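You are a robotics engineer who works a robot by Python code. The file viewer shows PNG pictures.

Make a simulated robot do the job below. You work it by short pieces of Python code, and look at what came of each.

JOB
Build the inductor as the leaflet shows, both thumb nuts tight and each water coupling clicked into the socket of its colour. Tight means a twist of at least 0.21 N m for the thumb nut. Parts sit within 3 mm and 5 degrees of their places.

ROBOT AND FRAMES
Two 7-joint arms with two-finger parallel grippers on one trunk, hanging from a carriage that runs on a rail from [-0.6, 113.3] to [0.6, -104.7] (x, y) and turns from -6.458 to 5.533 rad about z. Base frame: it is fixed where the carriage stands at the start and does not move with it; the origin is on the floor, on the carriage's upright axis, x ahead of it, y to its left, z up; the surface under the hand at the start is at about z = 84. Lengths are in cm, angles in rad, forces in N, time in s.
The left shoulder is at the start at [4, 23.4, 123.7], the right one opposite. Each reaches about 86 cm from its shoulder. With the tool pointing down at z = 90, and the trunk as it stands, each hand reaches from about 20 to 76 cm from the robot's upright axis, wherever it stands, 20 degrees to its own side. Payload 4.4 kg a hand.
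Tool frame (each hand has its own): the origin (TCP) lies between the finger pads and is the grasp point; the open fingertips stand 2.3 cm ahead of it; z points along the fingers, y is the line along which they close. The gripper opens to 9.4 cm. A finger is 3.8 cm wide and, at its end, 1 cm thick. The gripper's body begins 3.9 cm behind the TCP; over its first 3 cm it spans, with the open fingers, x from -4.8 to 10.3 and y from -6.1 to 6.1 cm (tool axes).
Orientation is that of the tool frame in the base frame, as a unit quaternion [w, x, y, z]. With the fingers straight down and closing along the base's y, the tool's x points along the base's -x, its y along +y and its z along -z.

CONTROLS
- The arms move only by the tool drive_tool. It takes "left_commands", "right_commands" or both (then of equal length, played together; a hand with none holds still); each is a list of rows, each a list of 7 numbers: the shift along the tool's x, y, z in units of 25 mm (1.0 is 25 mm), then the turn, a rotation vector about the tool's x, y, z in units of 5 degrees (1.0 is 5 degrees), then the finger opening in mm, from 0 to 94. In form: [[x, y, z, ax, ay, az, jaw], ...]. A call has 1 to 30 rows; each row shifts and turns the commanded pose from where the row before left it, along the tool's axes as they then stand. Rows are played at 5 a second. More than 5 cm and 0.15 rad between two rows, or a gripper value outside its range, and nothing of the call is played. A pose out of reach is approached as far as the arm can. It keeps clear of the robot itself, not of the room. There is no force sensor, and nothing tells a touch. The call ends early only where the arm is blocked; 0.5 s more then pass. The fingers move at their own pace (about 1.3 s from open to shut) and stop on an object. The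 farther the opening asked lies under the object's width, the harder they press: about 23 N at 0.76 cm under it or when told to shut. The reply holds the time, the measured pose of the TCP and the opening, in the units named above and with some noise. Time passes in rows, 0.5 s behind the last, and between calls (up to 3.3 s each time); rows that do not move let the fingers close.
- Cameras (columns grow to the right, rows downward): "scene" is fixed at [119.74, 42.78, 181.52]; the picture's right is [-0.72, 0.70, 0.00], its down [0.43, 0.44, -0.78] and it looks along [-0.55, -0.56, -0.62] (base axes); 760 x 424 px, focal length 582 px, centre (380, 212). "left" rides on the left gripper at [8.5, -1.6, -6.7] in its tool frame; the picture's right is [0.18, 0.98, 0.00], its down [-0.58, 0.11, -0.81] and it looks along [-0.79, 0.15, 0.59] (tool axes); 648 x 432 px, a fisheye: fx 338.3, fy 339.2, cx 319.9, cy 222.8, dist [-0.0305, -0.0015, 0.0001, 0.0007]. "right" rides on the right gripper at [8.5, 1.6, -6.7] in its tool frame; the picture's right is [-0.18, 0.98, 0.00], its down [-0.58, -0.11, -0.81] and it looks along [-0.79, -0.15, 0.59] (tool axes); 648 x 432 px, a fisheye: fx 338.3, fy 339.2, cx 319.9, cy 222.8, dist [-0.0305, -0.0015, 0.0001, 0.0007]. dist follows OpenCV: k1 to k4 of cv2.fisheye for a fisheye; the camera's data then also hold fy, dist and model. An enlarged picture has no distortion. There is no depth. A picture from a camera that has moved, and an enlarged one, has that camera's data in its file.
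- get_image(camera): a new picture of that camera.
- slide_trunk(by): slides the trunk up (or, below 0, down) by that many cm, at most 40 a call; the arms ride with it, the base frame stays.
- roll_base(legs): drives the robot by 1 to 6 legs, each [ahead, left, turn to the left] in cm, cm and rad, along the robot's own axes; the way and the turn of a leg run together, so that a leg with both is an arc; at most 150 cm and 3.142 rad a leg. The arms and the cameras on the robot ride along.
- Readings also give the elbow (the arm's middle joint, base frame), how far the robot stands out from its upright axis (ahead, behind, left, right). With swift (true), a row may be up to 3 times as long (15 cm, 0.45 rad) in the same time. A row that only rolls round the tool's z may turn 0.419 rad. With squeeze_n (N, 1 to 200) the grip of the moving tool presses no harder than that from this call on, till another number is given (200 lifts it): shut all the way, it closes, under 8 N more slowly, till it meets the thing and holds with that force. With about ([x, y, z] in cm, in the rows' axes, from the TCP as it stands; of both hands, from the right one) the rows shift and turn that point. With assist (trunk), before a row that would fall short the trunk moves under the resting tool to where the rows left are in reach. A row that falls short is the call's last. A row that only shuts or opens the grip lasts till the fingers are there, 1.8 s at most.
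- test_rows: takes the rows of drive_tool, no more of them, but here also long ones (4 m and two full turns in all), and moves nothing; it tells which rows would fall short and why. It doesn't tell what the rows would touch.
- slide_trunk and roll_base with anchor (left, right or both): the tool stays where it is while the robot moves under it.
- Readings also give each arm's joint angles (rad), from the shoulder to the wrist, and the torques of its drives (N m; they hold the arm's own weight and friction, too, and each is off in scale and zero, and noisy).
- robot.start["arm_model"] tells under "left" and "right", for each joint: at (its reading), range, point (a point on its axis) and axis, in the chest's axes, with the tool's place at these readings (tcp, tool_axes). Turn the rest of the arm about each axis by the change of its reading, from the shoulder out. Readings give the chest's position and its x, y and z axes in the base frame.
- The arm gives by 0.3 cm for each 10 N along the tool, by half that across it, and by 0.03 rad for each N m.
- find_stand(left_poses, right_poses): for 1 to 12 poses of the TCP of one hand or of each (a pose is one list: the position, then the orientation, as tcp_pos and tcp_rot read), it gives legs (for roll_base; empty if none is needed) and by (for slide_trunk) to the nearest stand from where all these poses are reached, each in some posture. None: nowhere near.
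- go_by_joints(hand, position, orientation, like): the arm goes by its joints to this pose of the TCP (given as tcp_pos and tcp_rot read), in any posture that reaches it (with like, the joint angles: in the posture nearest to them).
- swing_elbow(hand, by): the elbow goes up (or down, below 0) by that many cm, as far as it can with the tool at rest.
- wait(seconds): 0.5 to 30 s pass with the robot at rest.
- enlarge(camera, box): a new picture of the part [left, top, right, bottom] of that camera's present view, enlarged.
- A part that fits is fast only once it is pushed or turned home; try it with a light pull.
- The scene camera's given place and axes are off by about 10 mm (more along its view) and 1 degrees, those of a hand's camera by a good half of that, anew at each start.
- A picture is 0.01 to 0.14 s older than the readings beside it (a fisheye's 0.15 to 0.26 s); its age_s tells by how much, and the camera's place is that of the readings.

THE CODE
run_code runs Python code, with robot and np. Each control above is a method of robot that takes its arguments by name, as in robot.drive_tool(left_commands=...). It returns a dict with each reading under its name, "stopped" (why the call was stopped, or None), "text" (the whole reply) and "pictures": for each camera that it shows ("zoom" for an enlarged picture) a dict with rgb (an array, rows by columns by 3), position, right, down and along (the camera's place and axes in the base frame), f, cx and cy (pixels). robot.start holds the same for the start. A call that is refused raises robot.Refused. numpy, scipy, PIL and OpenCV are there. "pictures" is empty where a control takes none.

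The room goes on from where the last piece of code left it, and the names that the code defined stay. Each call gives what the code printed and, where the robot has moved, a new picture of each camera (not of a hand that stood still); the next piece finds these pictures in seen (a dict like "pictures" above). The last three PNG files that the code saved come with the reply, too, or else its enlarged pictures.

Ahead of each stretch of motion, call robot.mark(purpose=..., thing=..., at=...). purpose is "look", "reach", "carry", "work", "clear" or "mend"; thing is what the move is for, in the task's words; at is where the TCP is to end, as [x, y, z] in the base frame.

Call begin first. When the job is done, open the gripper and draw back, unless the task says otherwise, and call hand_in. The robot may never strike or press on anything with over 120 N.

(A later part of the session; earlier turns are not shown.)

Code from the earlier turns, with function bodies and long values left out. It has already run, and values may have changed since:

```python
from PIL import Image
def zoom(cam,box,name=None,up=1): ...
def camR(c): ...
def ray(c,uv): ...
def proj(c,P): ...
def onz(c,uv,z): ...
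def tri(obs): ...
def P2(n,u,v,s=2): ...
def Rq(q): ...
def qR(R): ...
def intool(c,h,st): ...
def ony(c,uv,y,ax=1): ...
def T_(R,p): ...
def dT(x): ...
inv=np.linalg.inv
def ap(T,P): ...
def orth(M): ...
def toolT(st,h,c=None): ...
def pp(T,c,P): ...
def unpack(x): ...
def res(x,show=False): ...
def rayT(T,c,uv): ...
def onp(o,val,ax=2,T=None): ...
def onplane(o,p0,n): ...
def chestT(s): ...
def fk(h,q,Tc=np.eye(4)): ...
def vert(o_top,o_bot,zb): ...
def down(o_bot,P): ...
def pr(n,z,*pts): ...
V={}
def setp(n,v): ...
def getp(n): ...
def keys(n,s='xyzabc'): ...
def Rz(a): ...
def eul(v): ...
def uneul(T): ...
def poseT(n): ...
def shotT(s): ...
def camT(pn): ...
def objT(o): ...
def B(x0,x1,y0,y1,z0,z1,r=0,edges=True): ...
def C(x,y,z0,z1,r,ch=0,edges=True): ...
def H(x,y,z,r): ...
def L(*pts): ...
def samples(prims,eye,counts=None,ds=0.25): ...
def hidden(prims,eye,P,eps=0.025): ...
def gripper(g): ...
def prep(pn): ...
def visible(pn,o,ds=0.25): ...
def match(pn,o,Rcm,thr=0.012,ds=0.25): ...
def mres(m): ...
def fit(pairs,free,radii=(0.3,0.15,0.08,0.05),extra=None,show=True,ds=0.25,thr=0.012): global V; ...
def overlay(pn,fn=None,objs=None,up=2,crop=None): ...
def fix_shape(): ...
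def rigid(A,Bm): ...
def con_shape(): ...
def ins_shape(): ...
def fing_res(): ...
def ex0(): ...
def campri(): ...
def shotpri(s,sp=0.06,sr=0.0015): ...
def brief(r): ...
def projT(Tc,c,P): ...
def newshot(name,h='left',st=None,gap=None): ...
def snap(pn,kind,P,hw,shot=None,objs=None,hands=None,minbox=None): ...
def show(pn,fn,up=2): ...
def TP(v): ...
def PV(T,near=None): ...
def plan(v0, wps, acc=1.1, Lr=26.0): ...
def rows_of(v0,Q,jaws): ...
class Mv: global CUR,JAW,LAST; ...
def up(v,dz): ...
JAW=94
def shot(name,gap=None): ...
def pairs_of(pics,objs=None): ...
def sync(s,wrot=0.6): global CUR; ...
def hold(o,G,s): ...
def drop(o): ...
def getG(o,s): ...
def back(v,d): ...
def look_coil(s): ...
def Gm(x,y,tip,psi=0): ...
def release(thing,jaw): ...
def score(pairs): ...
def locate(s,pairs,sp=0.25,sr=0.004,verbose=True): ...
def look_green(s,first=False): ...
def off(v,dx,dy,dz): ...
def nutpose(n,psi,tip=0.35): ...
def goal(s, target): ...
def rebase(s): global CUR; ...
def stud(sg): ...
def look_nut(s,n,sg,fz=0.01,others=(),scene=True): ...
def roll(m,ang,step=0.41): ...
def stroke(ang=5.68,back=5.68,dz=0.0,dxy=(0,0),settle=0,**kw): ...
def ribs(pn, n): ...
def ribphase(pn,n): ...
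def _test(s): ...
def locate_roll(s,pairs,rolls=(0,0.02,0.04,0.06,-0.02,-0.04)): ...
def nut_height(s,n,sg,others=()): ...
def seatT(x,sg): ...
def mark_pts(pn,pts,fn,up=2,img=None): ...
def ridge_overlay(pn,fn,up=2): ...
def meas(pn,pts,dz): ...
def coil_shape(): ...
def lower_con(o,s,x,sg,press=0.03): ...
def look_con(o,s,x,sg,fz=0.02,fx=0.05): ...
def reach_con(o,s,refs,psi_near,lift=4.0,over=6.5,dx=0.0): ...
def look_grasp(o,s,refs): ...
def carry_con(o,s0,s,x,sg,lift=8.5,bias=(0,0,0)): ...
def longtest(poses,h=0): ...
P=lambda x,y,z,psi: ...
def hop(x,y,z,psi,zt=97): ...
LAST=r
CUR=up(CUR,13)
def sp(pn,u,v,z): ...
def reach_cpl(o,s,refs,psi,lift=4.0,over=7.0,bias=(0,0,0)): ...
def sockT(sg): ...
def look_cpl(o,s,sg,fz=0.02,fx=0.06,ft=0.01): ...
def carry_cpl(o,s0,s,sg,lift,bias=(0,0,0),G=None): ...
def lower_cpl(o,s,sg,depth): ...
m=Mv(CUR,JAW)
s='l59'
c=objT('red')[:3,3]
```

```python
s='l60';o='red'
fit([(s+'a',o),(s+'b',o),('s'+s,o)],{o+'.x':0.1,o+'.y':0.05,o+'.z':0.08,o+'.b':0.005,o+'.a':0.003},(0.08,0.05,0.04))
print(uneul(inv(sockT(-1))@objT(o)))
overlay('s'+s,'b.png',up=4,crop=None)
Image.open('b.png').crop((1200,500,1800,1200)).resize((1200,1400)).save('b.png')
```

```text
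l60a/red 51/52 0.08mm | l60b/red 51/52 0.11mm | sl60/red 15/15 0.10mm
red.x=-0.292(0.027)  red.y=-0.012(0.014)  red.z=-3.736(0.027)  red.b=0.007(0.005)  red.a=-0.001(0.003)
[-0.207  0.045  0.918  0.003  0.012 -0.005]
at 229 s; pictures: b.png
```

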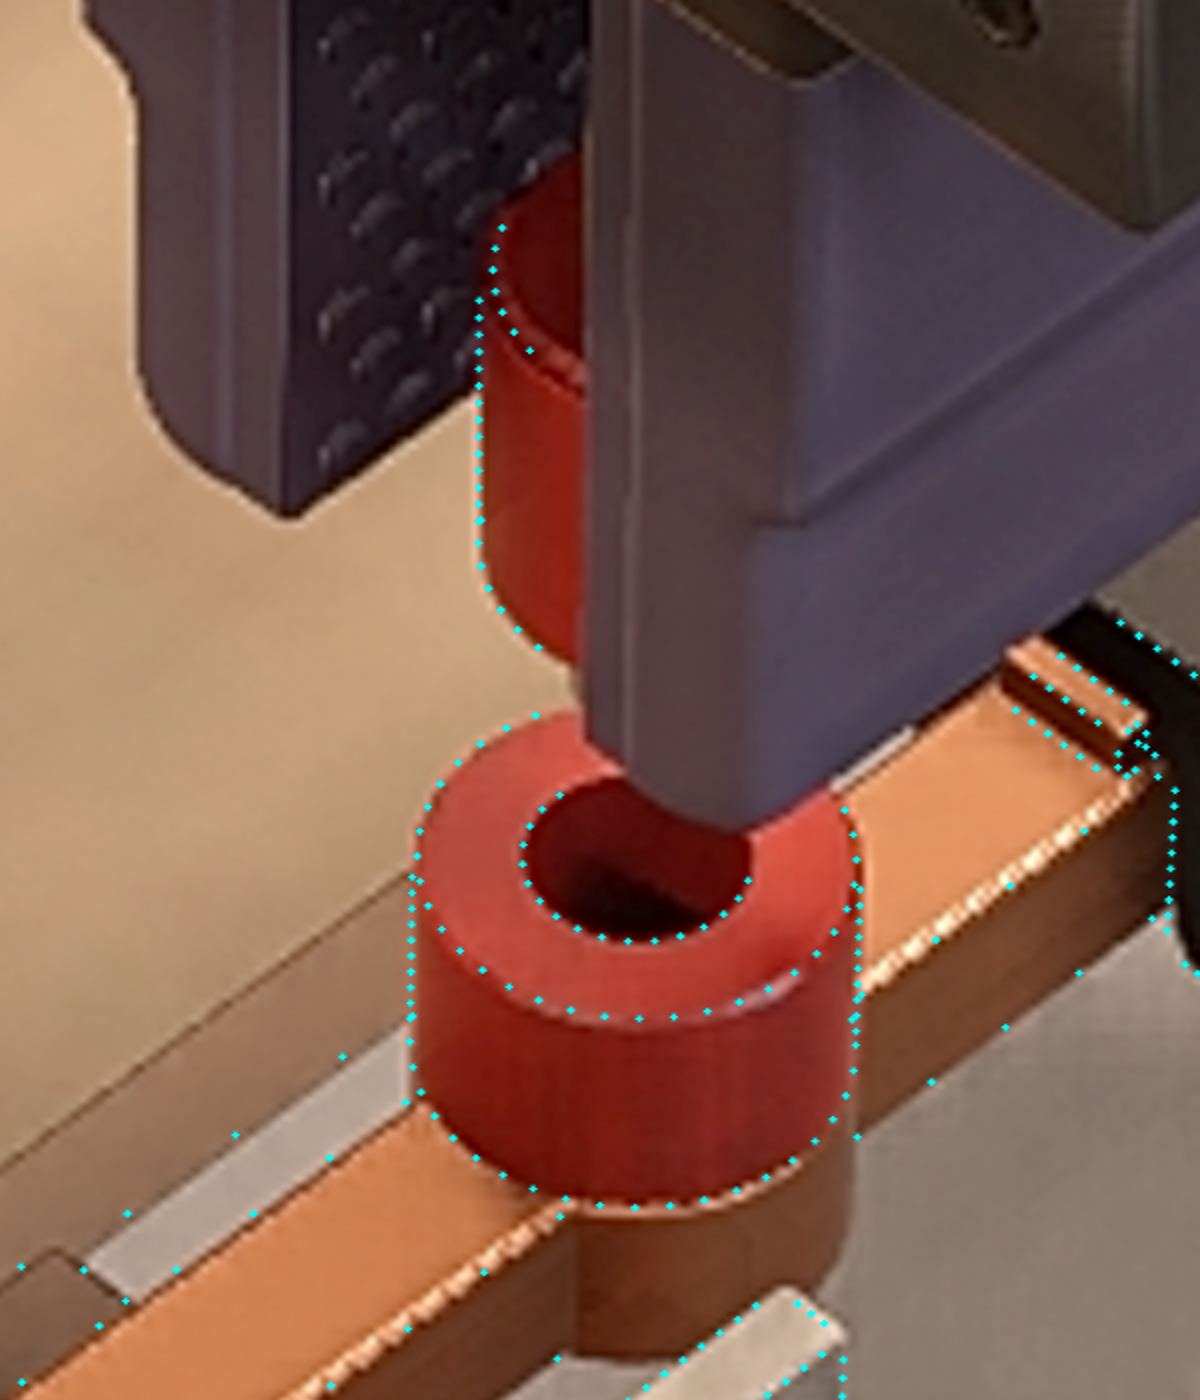

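```python
V['red.x']-=0.015;V['red.z']+=0.015
lower_cpl('red','l60',-1,0.6)
look_cpl('red','l61',-1,fz=0.03,fx=0.02)
```

```text
offset [-0.191  0.047  0.933]
7 rows: every row is in reach
t 230.2 rows 7 stopped None | aim [ 56.505 -17.53   94.468   0.      0.     -3.138] read-aim [ 0.125  0.05   0.332 -0.006 -0.002 -0.003] gap 1.65
   q [0.267, 1.127, -0.831, 1.77, 1.004, -1.192, -1.857] tau [8.99, 17.83, 10.38, 3.38, -0.19, 0.39, -0.03] elbow [45.77, 9.72, 124.71] chest z 141.6
shot l61 cam-derived minus aim [ 0.104 -0.088  0.454 -0.005  0.    -0.005] age 0.19
score 0.81 tool-aim [ 0.037 -0.051  0.177 -0.006 -0.007 -0.004]
l61a/red 50/52 0.08mm | l61b/red 51/52 0.12mm | sl61/red 15/15 0.27mm
red.x=-0.308(0.016)  red.y=-0.017(0.023)  red.z=-3.735(0.020)  red.b=0.010(0.007)  red.a=0.000(0.007)
spigot end vs socket mouth [ 0.033 -0.028 -0.437  0.009  0.016 -0.004]
at 230 s; pictures: scene, left, a.png, b.png
```

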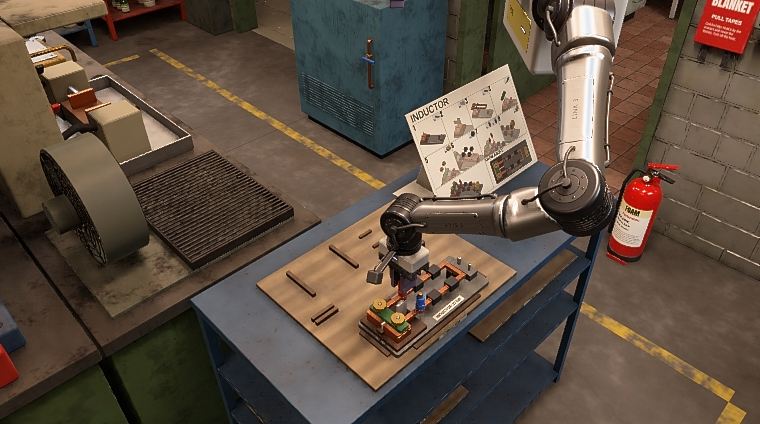

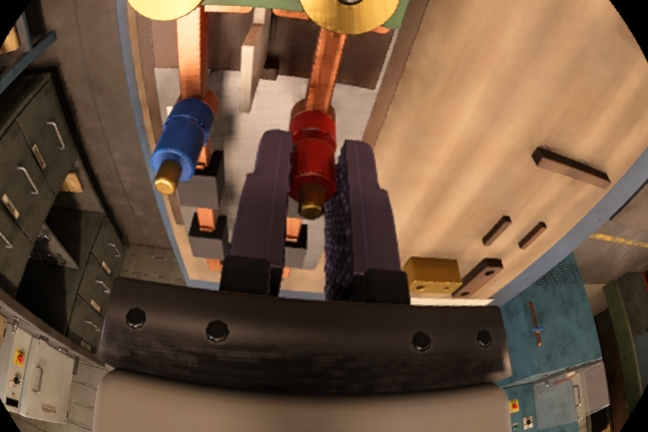

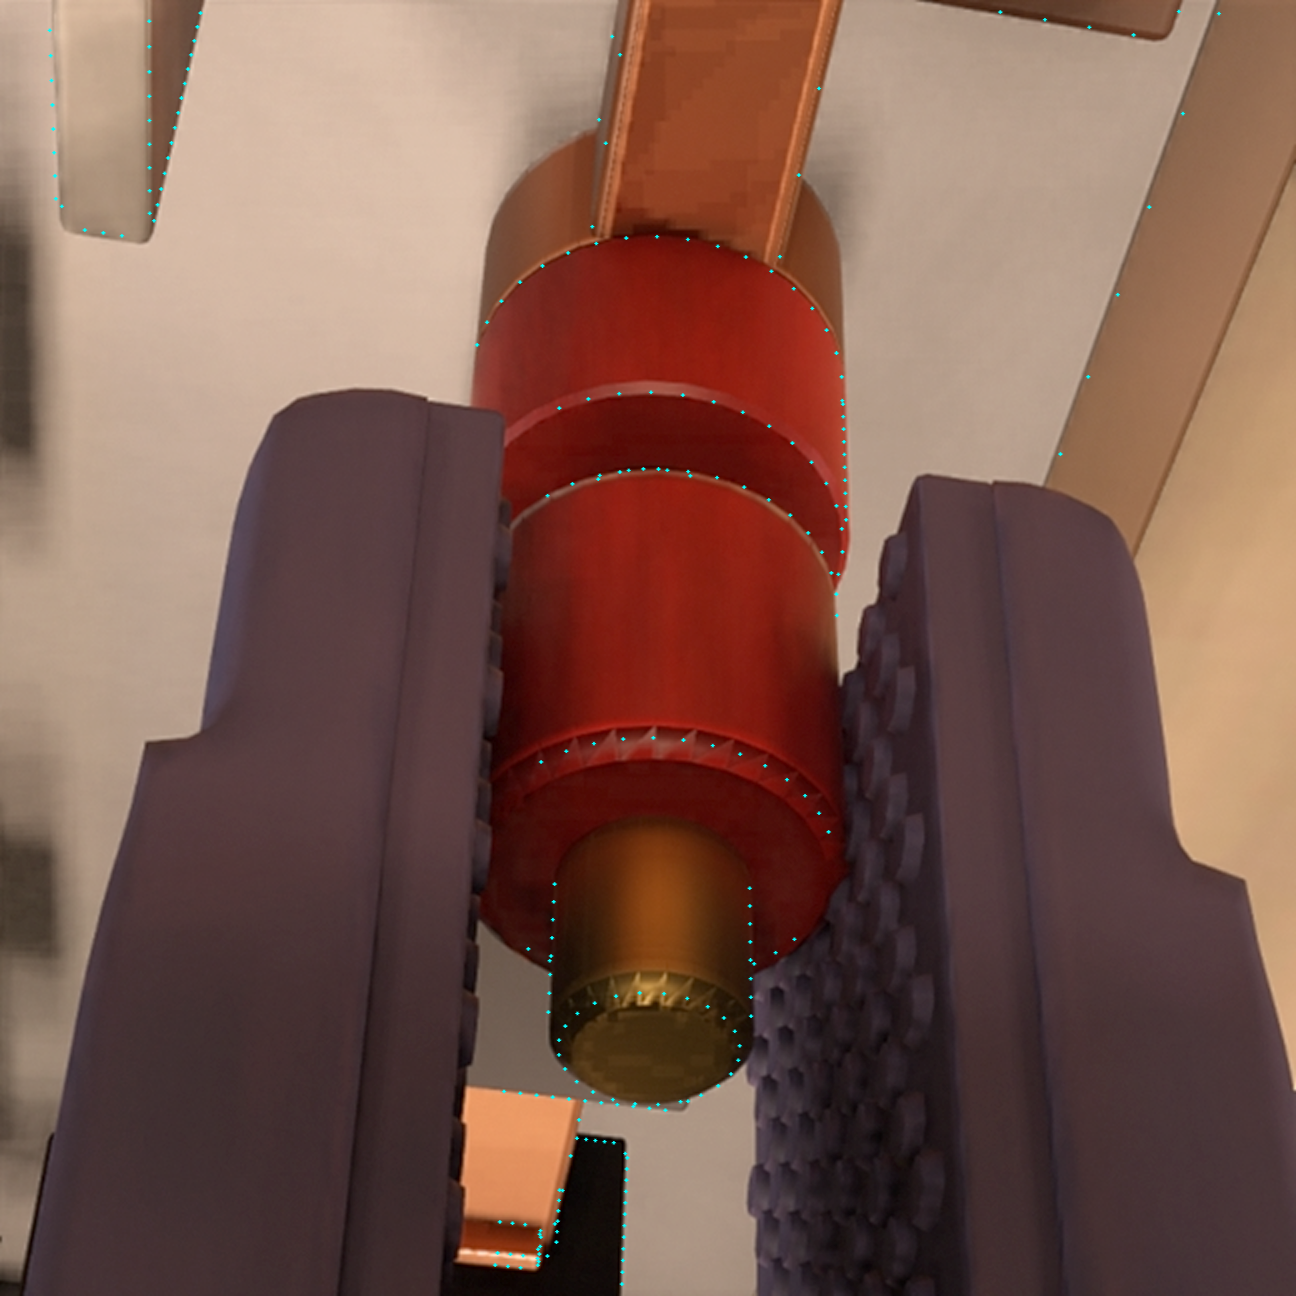

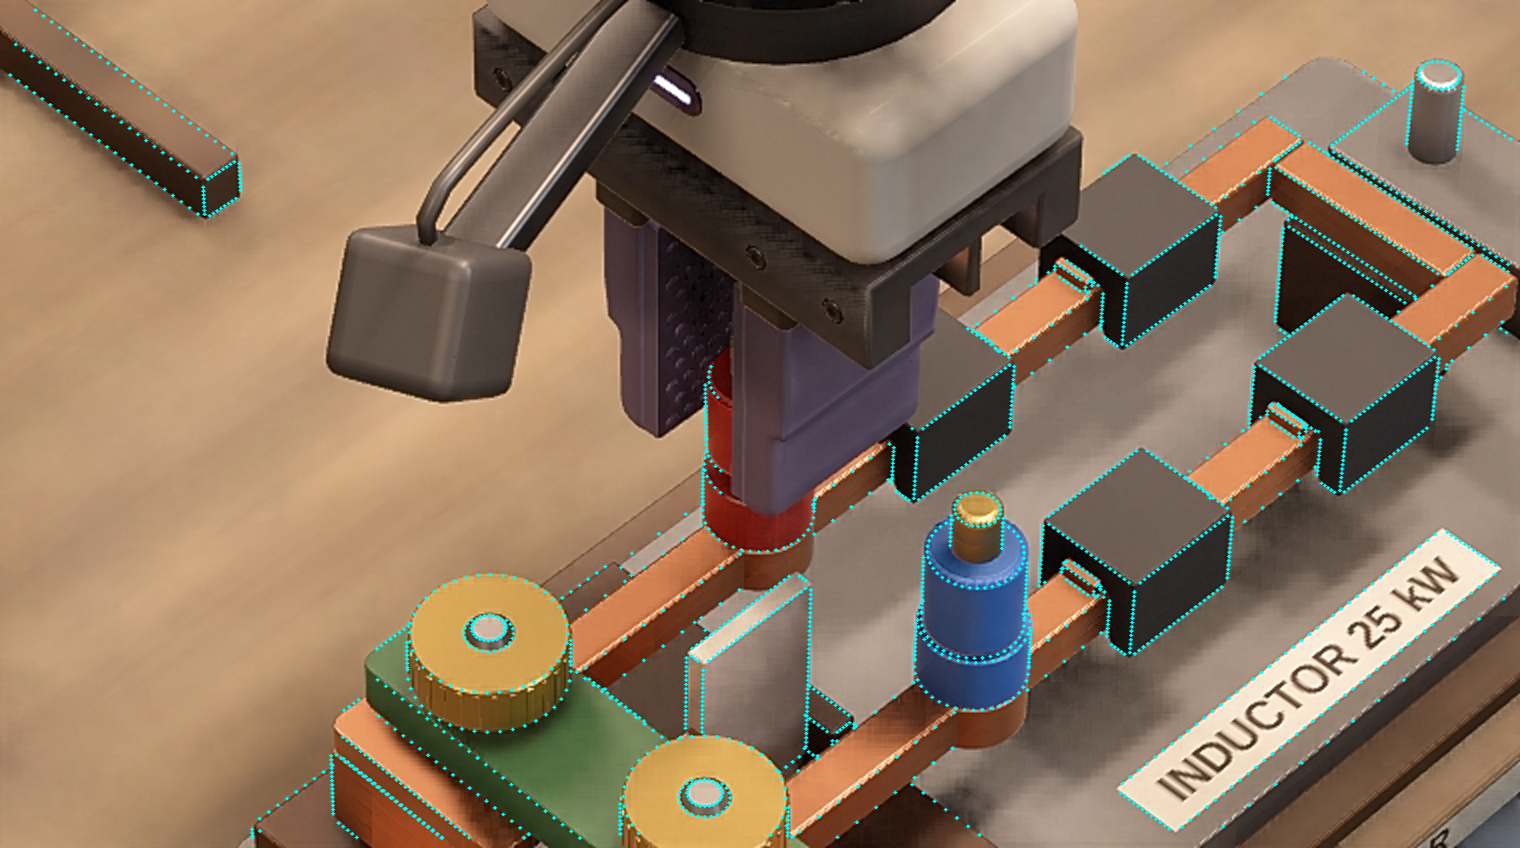

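```python
p=off(CUR,-0.02,0.01,-0.88)
robot.mark(purpose='work',thing='red water coupling',at=[float(CUR[0]),float(CUR[1]),94.12])
Mv(CUR,JAW).go([(p,0.3)],acc=0.4).grip(0,2).test().run()
look_cpl('red','l62',-1,fz=0.15,fx=0.02)
```

```text
6 rows: every row is in reach
t 231.5 rows 6 stopped None | aim [ 56.485 -17.52   93.588   0.      0.     -3.138] read-aim [ 0.195 -0.02   0.782 -0.004  0.    -0.003] gap 1.65
   q [0.265, 1.117, -0.834, 1.758, 0.998, -1.183, -1.861] tau [7.08, 15.95, 8.18, 1.47, -0.47, 0.85, -0.04] elbow [45.4, 9.81, 124.55] chest z 141.61
shot l62 cam-derived minus aim [ 0.139 -0.171  0.806 -0.006  0.001 -0.004] age 0.194
score 0.82 tool-aim [ 0.035 -0.053  0.536 -0.004 -0.005 -0.004]
l62a/red 45/47 0.09mm | l62b/red 47/47 0.15mm | sl62/red 11/11 0.29mm
red.x=-0.308(0.018)  red.y=-0.015(0.025)  red.z=-3.741(0.027)  red.b=0.012(0.008)  red.a=0.001(0.007)
spigot end vs socket mouth [ 0.021 -0.028 -0.963  0.008  0.016 -0.004]
at 232 s; pictures: scene, left, a.png, b.png
```

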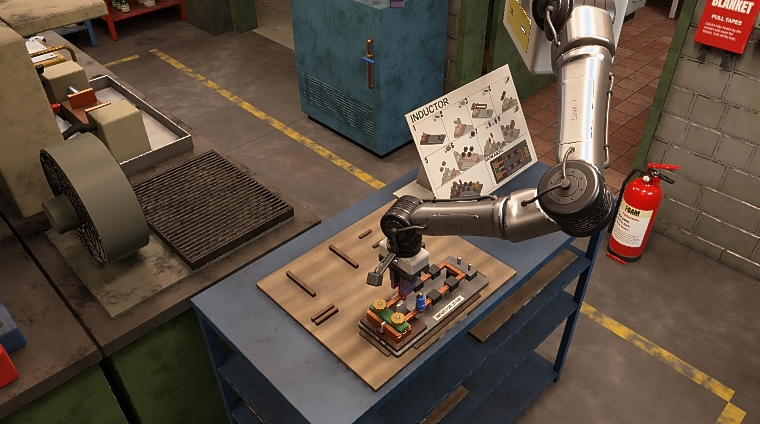

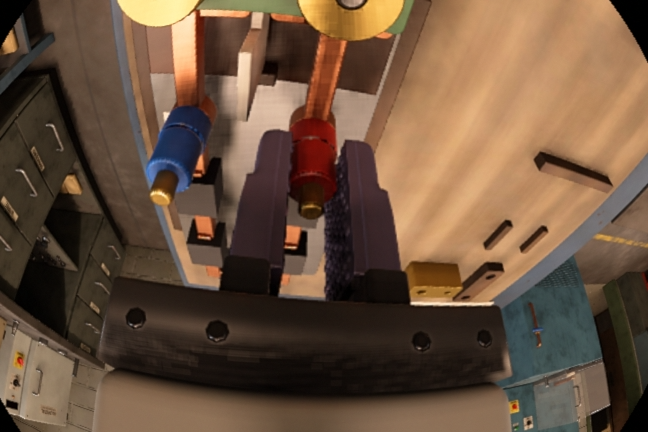

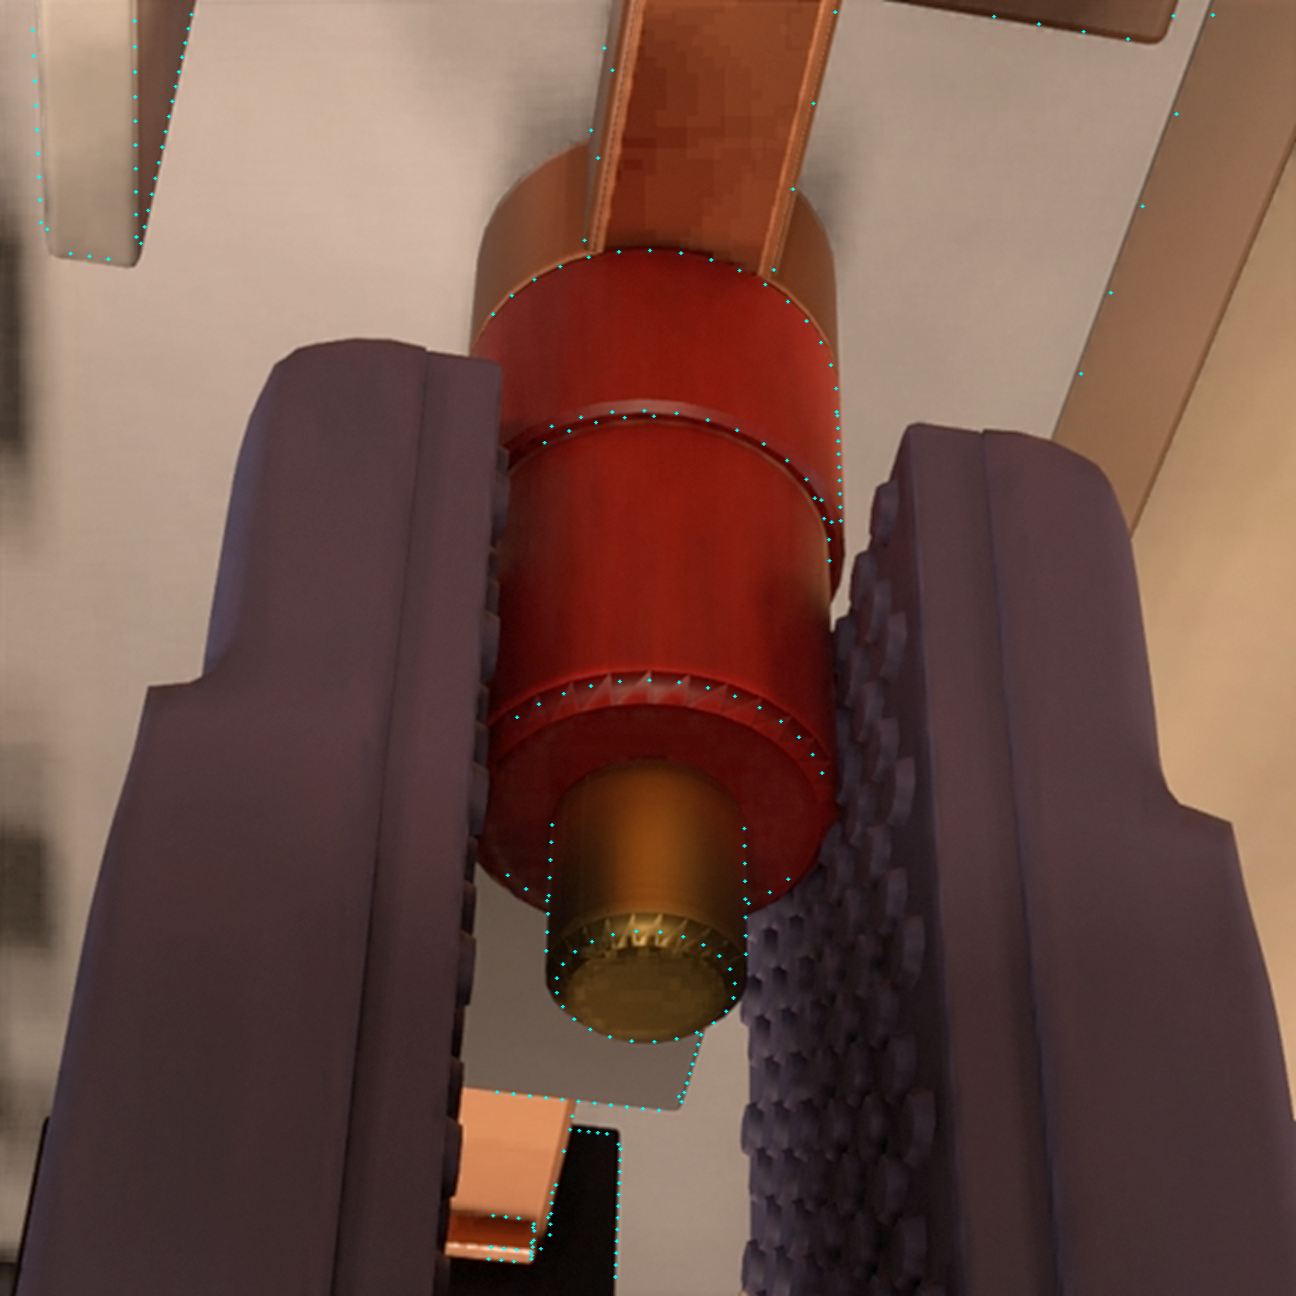

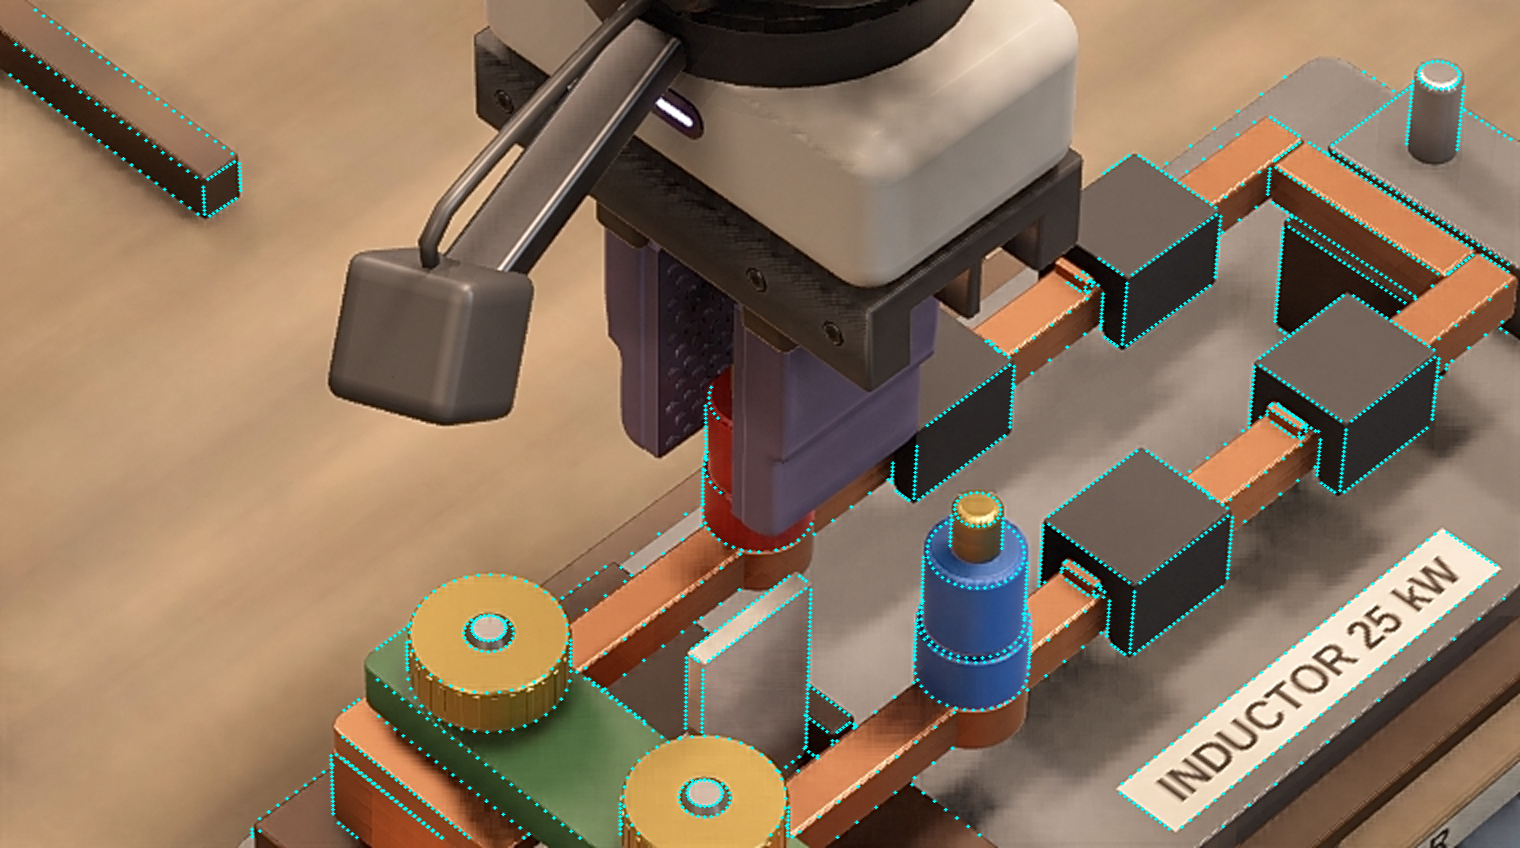

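```python
Mv(CUR,JAW).go([(up(CUR,0.78),0.35)],acc=0.4).grip(0,2).test().run()
look_cpl('red','l63',-1,fz=0.15,fx=0.02)
snap('s63c','scene',[38,-34,86],5,hands=['l63']);snap('l63c','left',[38,-35,86.5],6,'l63')
overlay('s63c','b.png');overlay('l63c','c.png')
```

```text
6 rows: every row is in reach
t 232.8 rows 6 stopped None | aim [ 56.485 -17.52   94.368   0.      0.     -3.138] read-aim [ 0.175 -0.01   0.012 -0.004  0.    -0.003] gap 1.65
   q [0.264, 1.121, -0.834, 1.759, 0.997, -1.182, -1.859] tau [11.87, 19.0, 12.53, 6.51, 0.63, -0.2, -0.11] elbow [45.4, 9.81, 124.55] chest z 141.63
shot l63 cam-derived minus aim [ 0.132 -0.165  0.03  -0.006  0.003 -0.004] age 0.198
score 0.80 tool-aim [ 0.028 -0.049 -0.232 -0.004 -0.003 -0.004]
l63a/red 51/53 0.09mm | l63b/red 53/53 0.12mm | sl63/red 15/15 0.27mm
red.x=-0.306(0.017)  red.y=-0.015(0.022)  red.z=-3.734(0.027)  red.b=0.014(0.008)  red.a=0.002(0.007)
spigot end vs socket mouth [ 0.019 -0.023 -0.944  0.008  0.016 -0.004]
at 233 s; pictures: scene, a.png, b.png, c.png
```

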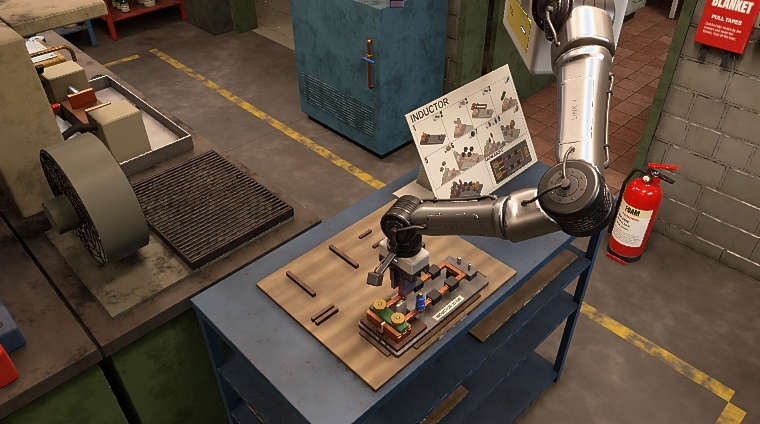

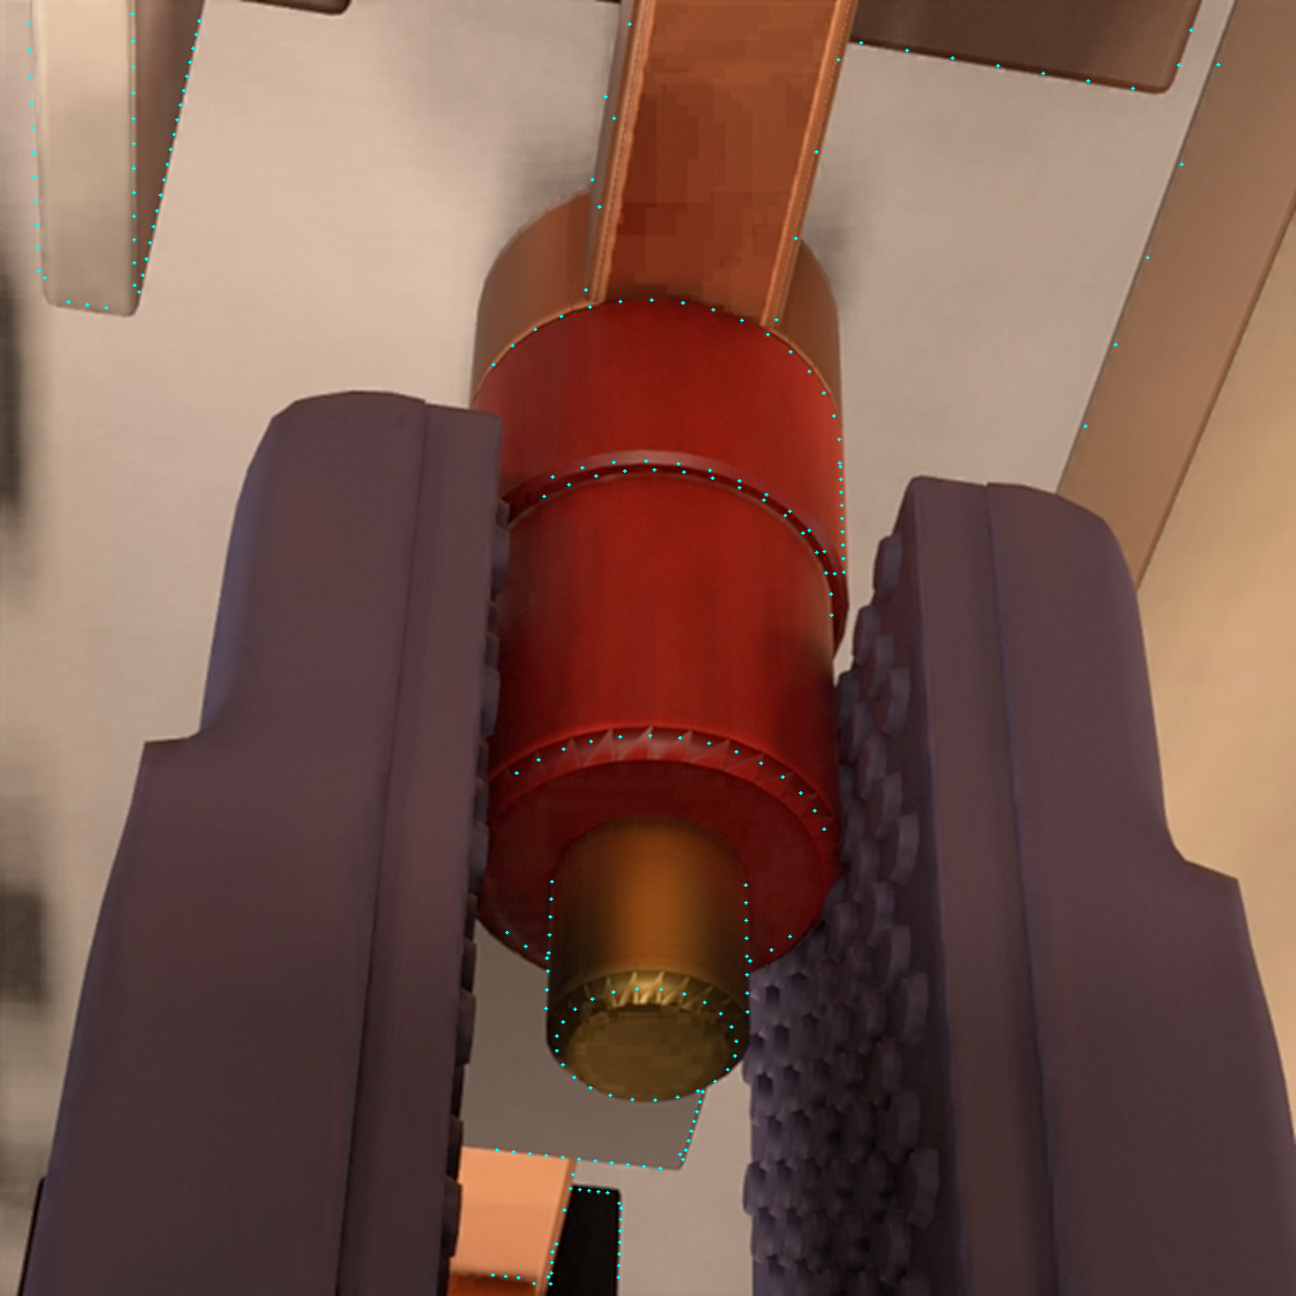

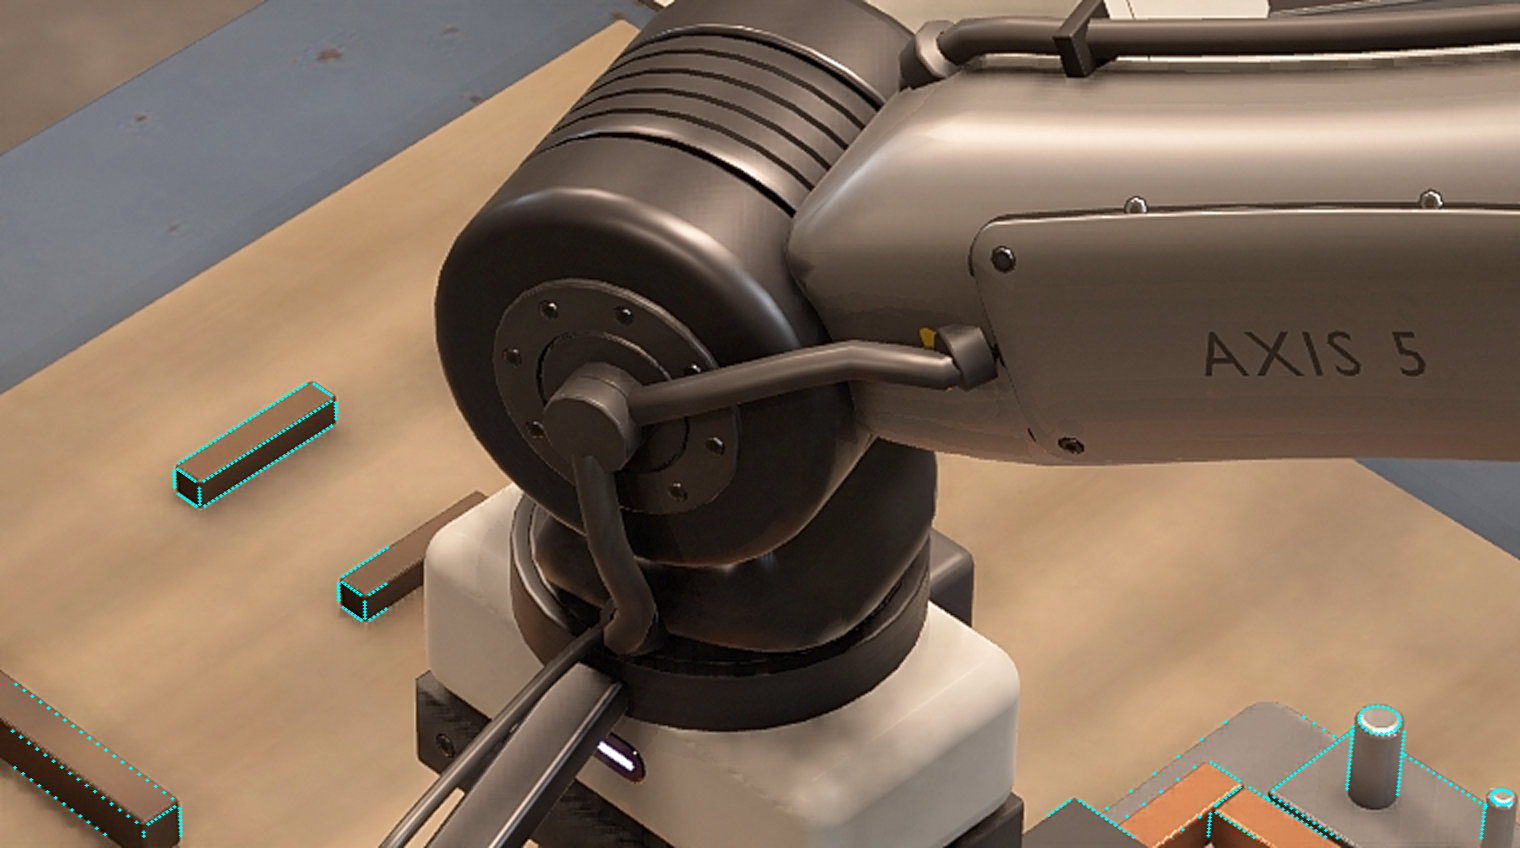

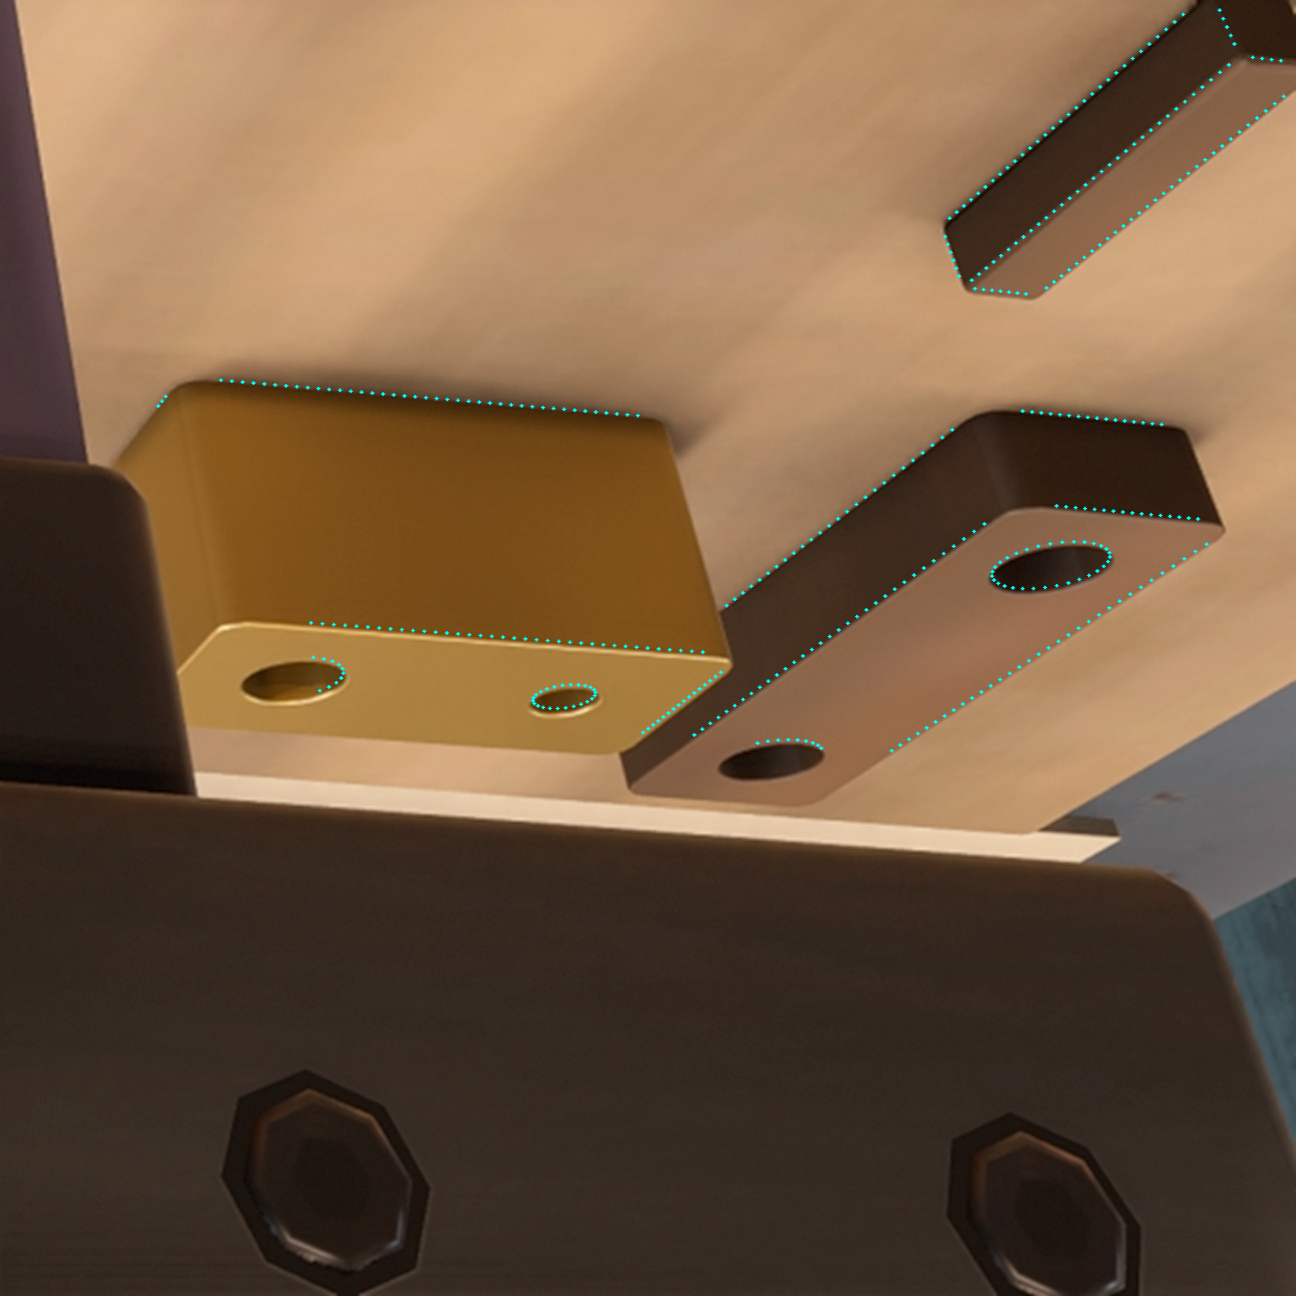

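```python
drop('red');V['red.z']-=0.015
release('red water coupling',26)
g=off(PV(objT('brass')@Gm(0,0,0.9,0),-3.1),0.08,0.03,0.03);print(g)
robot.mark(purpose='reach',thing='quench block',at=[float(x) for x in g[:3]])
Mv(CUR,JAW).go([(up(CUR,4.3),2.5,2.0),(up(g,7.2),4.3,3.0),(g,1.5)],jaw=70,jseg=1).grip(70,2).test().run()
s='l64';o='brass';shot(s);c=objT(o)[:3,3]
snap(s+'a','left',c+[0,0,1.5],4,s);snap(s+'b','left',c+[1,-2,0],11,s);snap('s'+s,'scene',c+[0,0,2],5,hands=[s])
locate(s,pairs_of([s+'b'],['holder','t1','t2','fix',o])+pairs_of([s+'a'],[o]))
print('tool in part',PV(getG(o,s),0))
overlay(s+'b','a.png');overlay('s'+s,'b.png');overlay(s+'a','c.png')
```

```text
t 233.6 rows 1 stopped None | aim [ 56.485 -17.52   94.368   0.      0.     -3.138] read-aim [ 0.125 -0.15   0.112 -0.002  0.    -0.003] gap 2.56
   q [0.265, 1.124, -0.833, 1.766, 0.998, -1.185, -1.855] tau [10.84, 20.01, 10.79, 3.42, 0.06, -0.1, -0.08] elbow [45.74, 9.92, 124.48] chest z 141.64
[ 38.258 -32.92   88.375   0.      0.     -3.116]
17 rows: every row is in reach
t 237.1 rows 17 stopped None | aim [ 38.258 -32.92   88.375   0.      0.     -3.116] read-aim [-0.188 -0.16   0.035 -0.008 -0.004 -0.005] gap 7.03
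   q [0.291, 0.663, -1.037, 1.833, 0.59, -1.422, -1.426] tau [10.59, 7.96, 8.26, 8.06, -0.04, -0.23, 0.09] elbow [40.66, -1.5, 112.11] chest z 141.59
shot l64 cam-derived minus aim [-0.241 -0.142  0.311 -0.007 -0.002 -0.006] age 0.178
l64b/holder 65/65 0.05mm | l64b/t1 61/61 0.06mm | l64b/t2 64/64 0.07mm | l64b/brass 124/124 0.12mm | l64a/brass 123/124 0.11mm
Tl64.x=-0.276(0.013)  Tl64.y=0.148(0.008)  Tl64.z=0.155(0.012)  Tl64.a=-0.001(0.002)  Tl64.b=-0.003(0.002)  Tl64.c=-0.001(0.001)
score 0.91 tool-aim [-0.273 -0.152 -0.155 -0.006 -0.005 -0.005]
tool in part [ 0.196  0.118  3.075 -0.006 -0.005 -0.005]
at 237 s; pictures: scene, left, a.png, b.png, c.png
```

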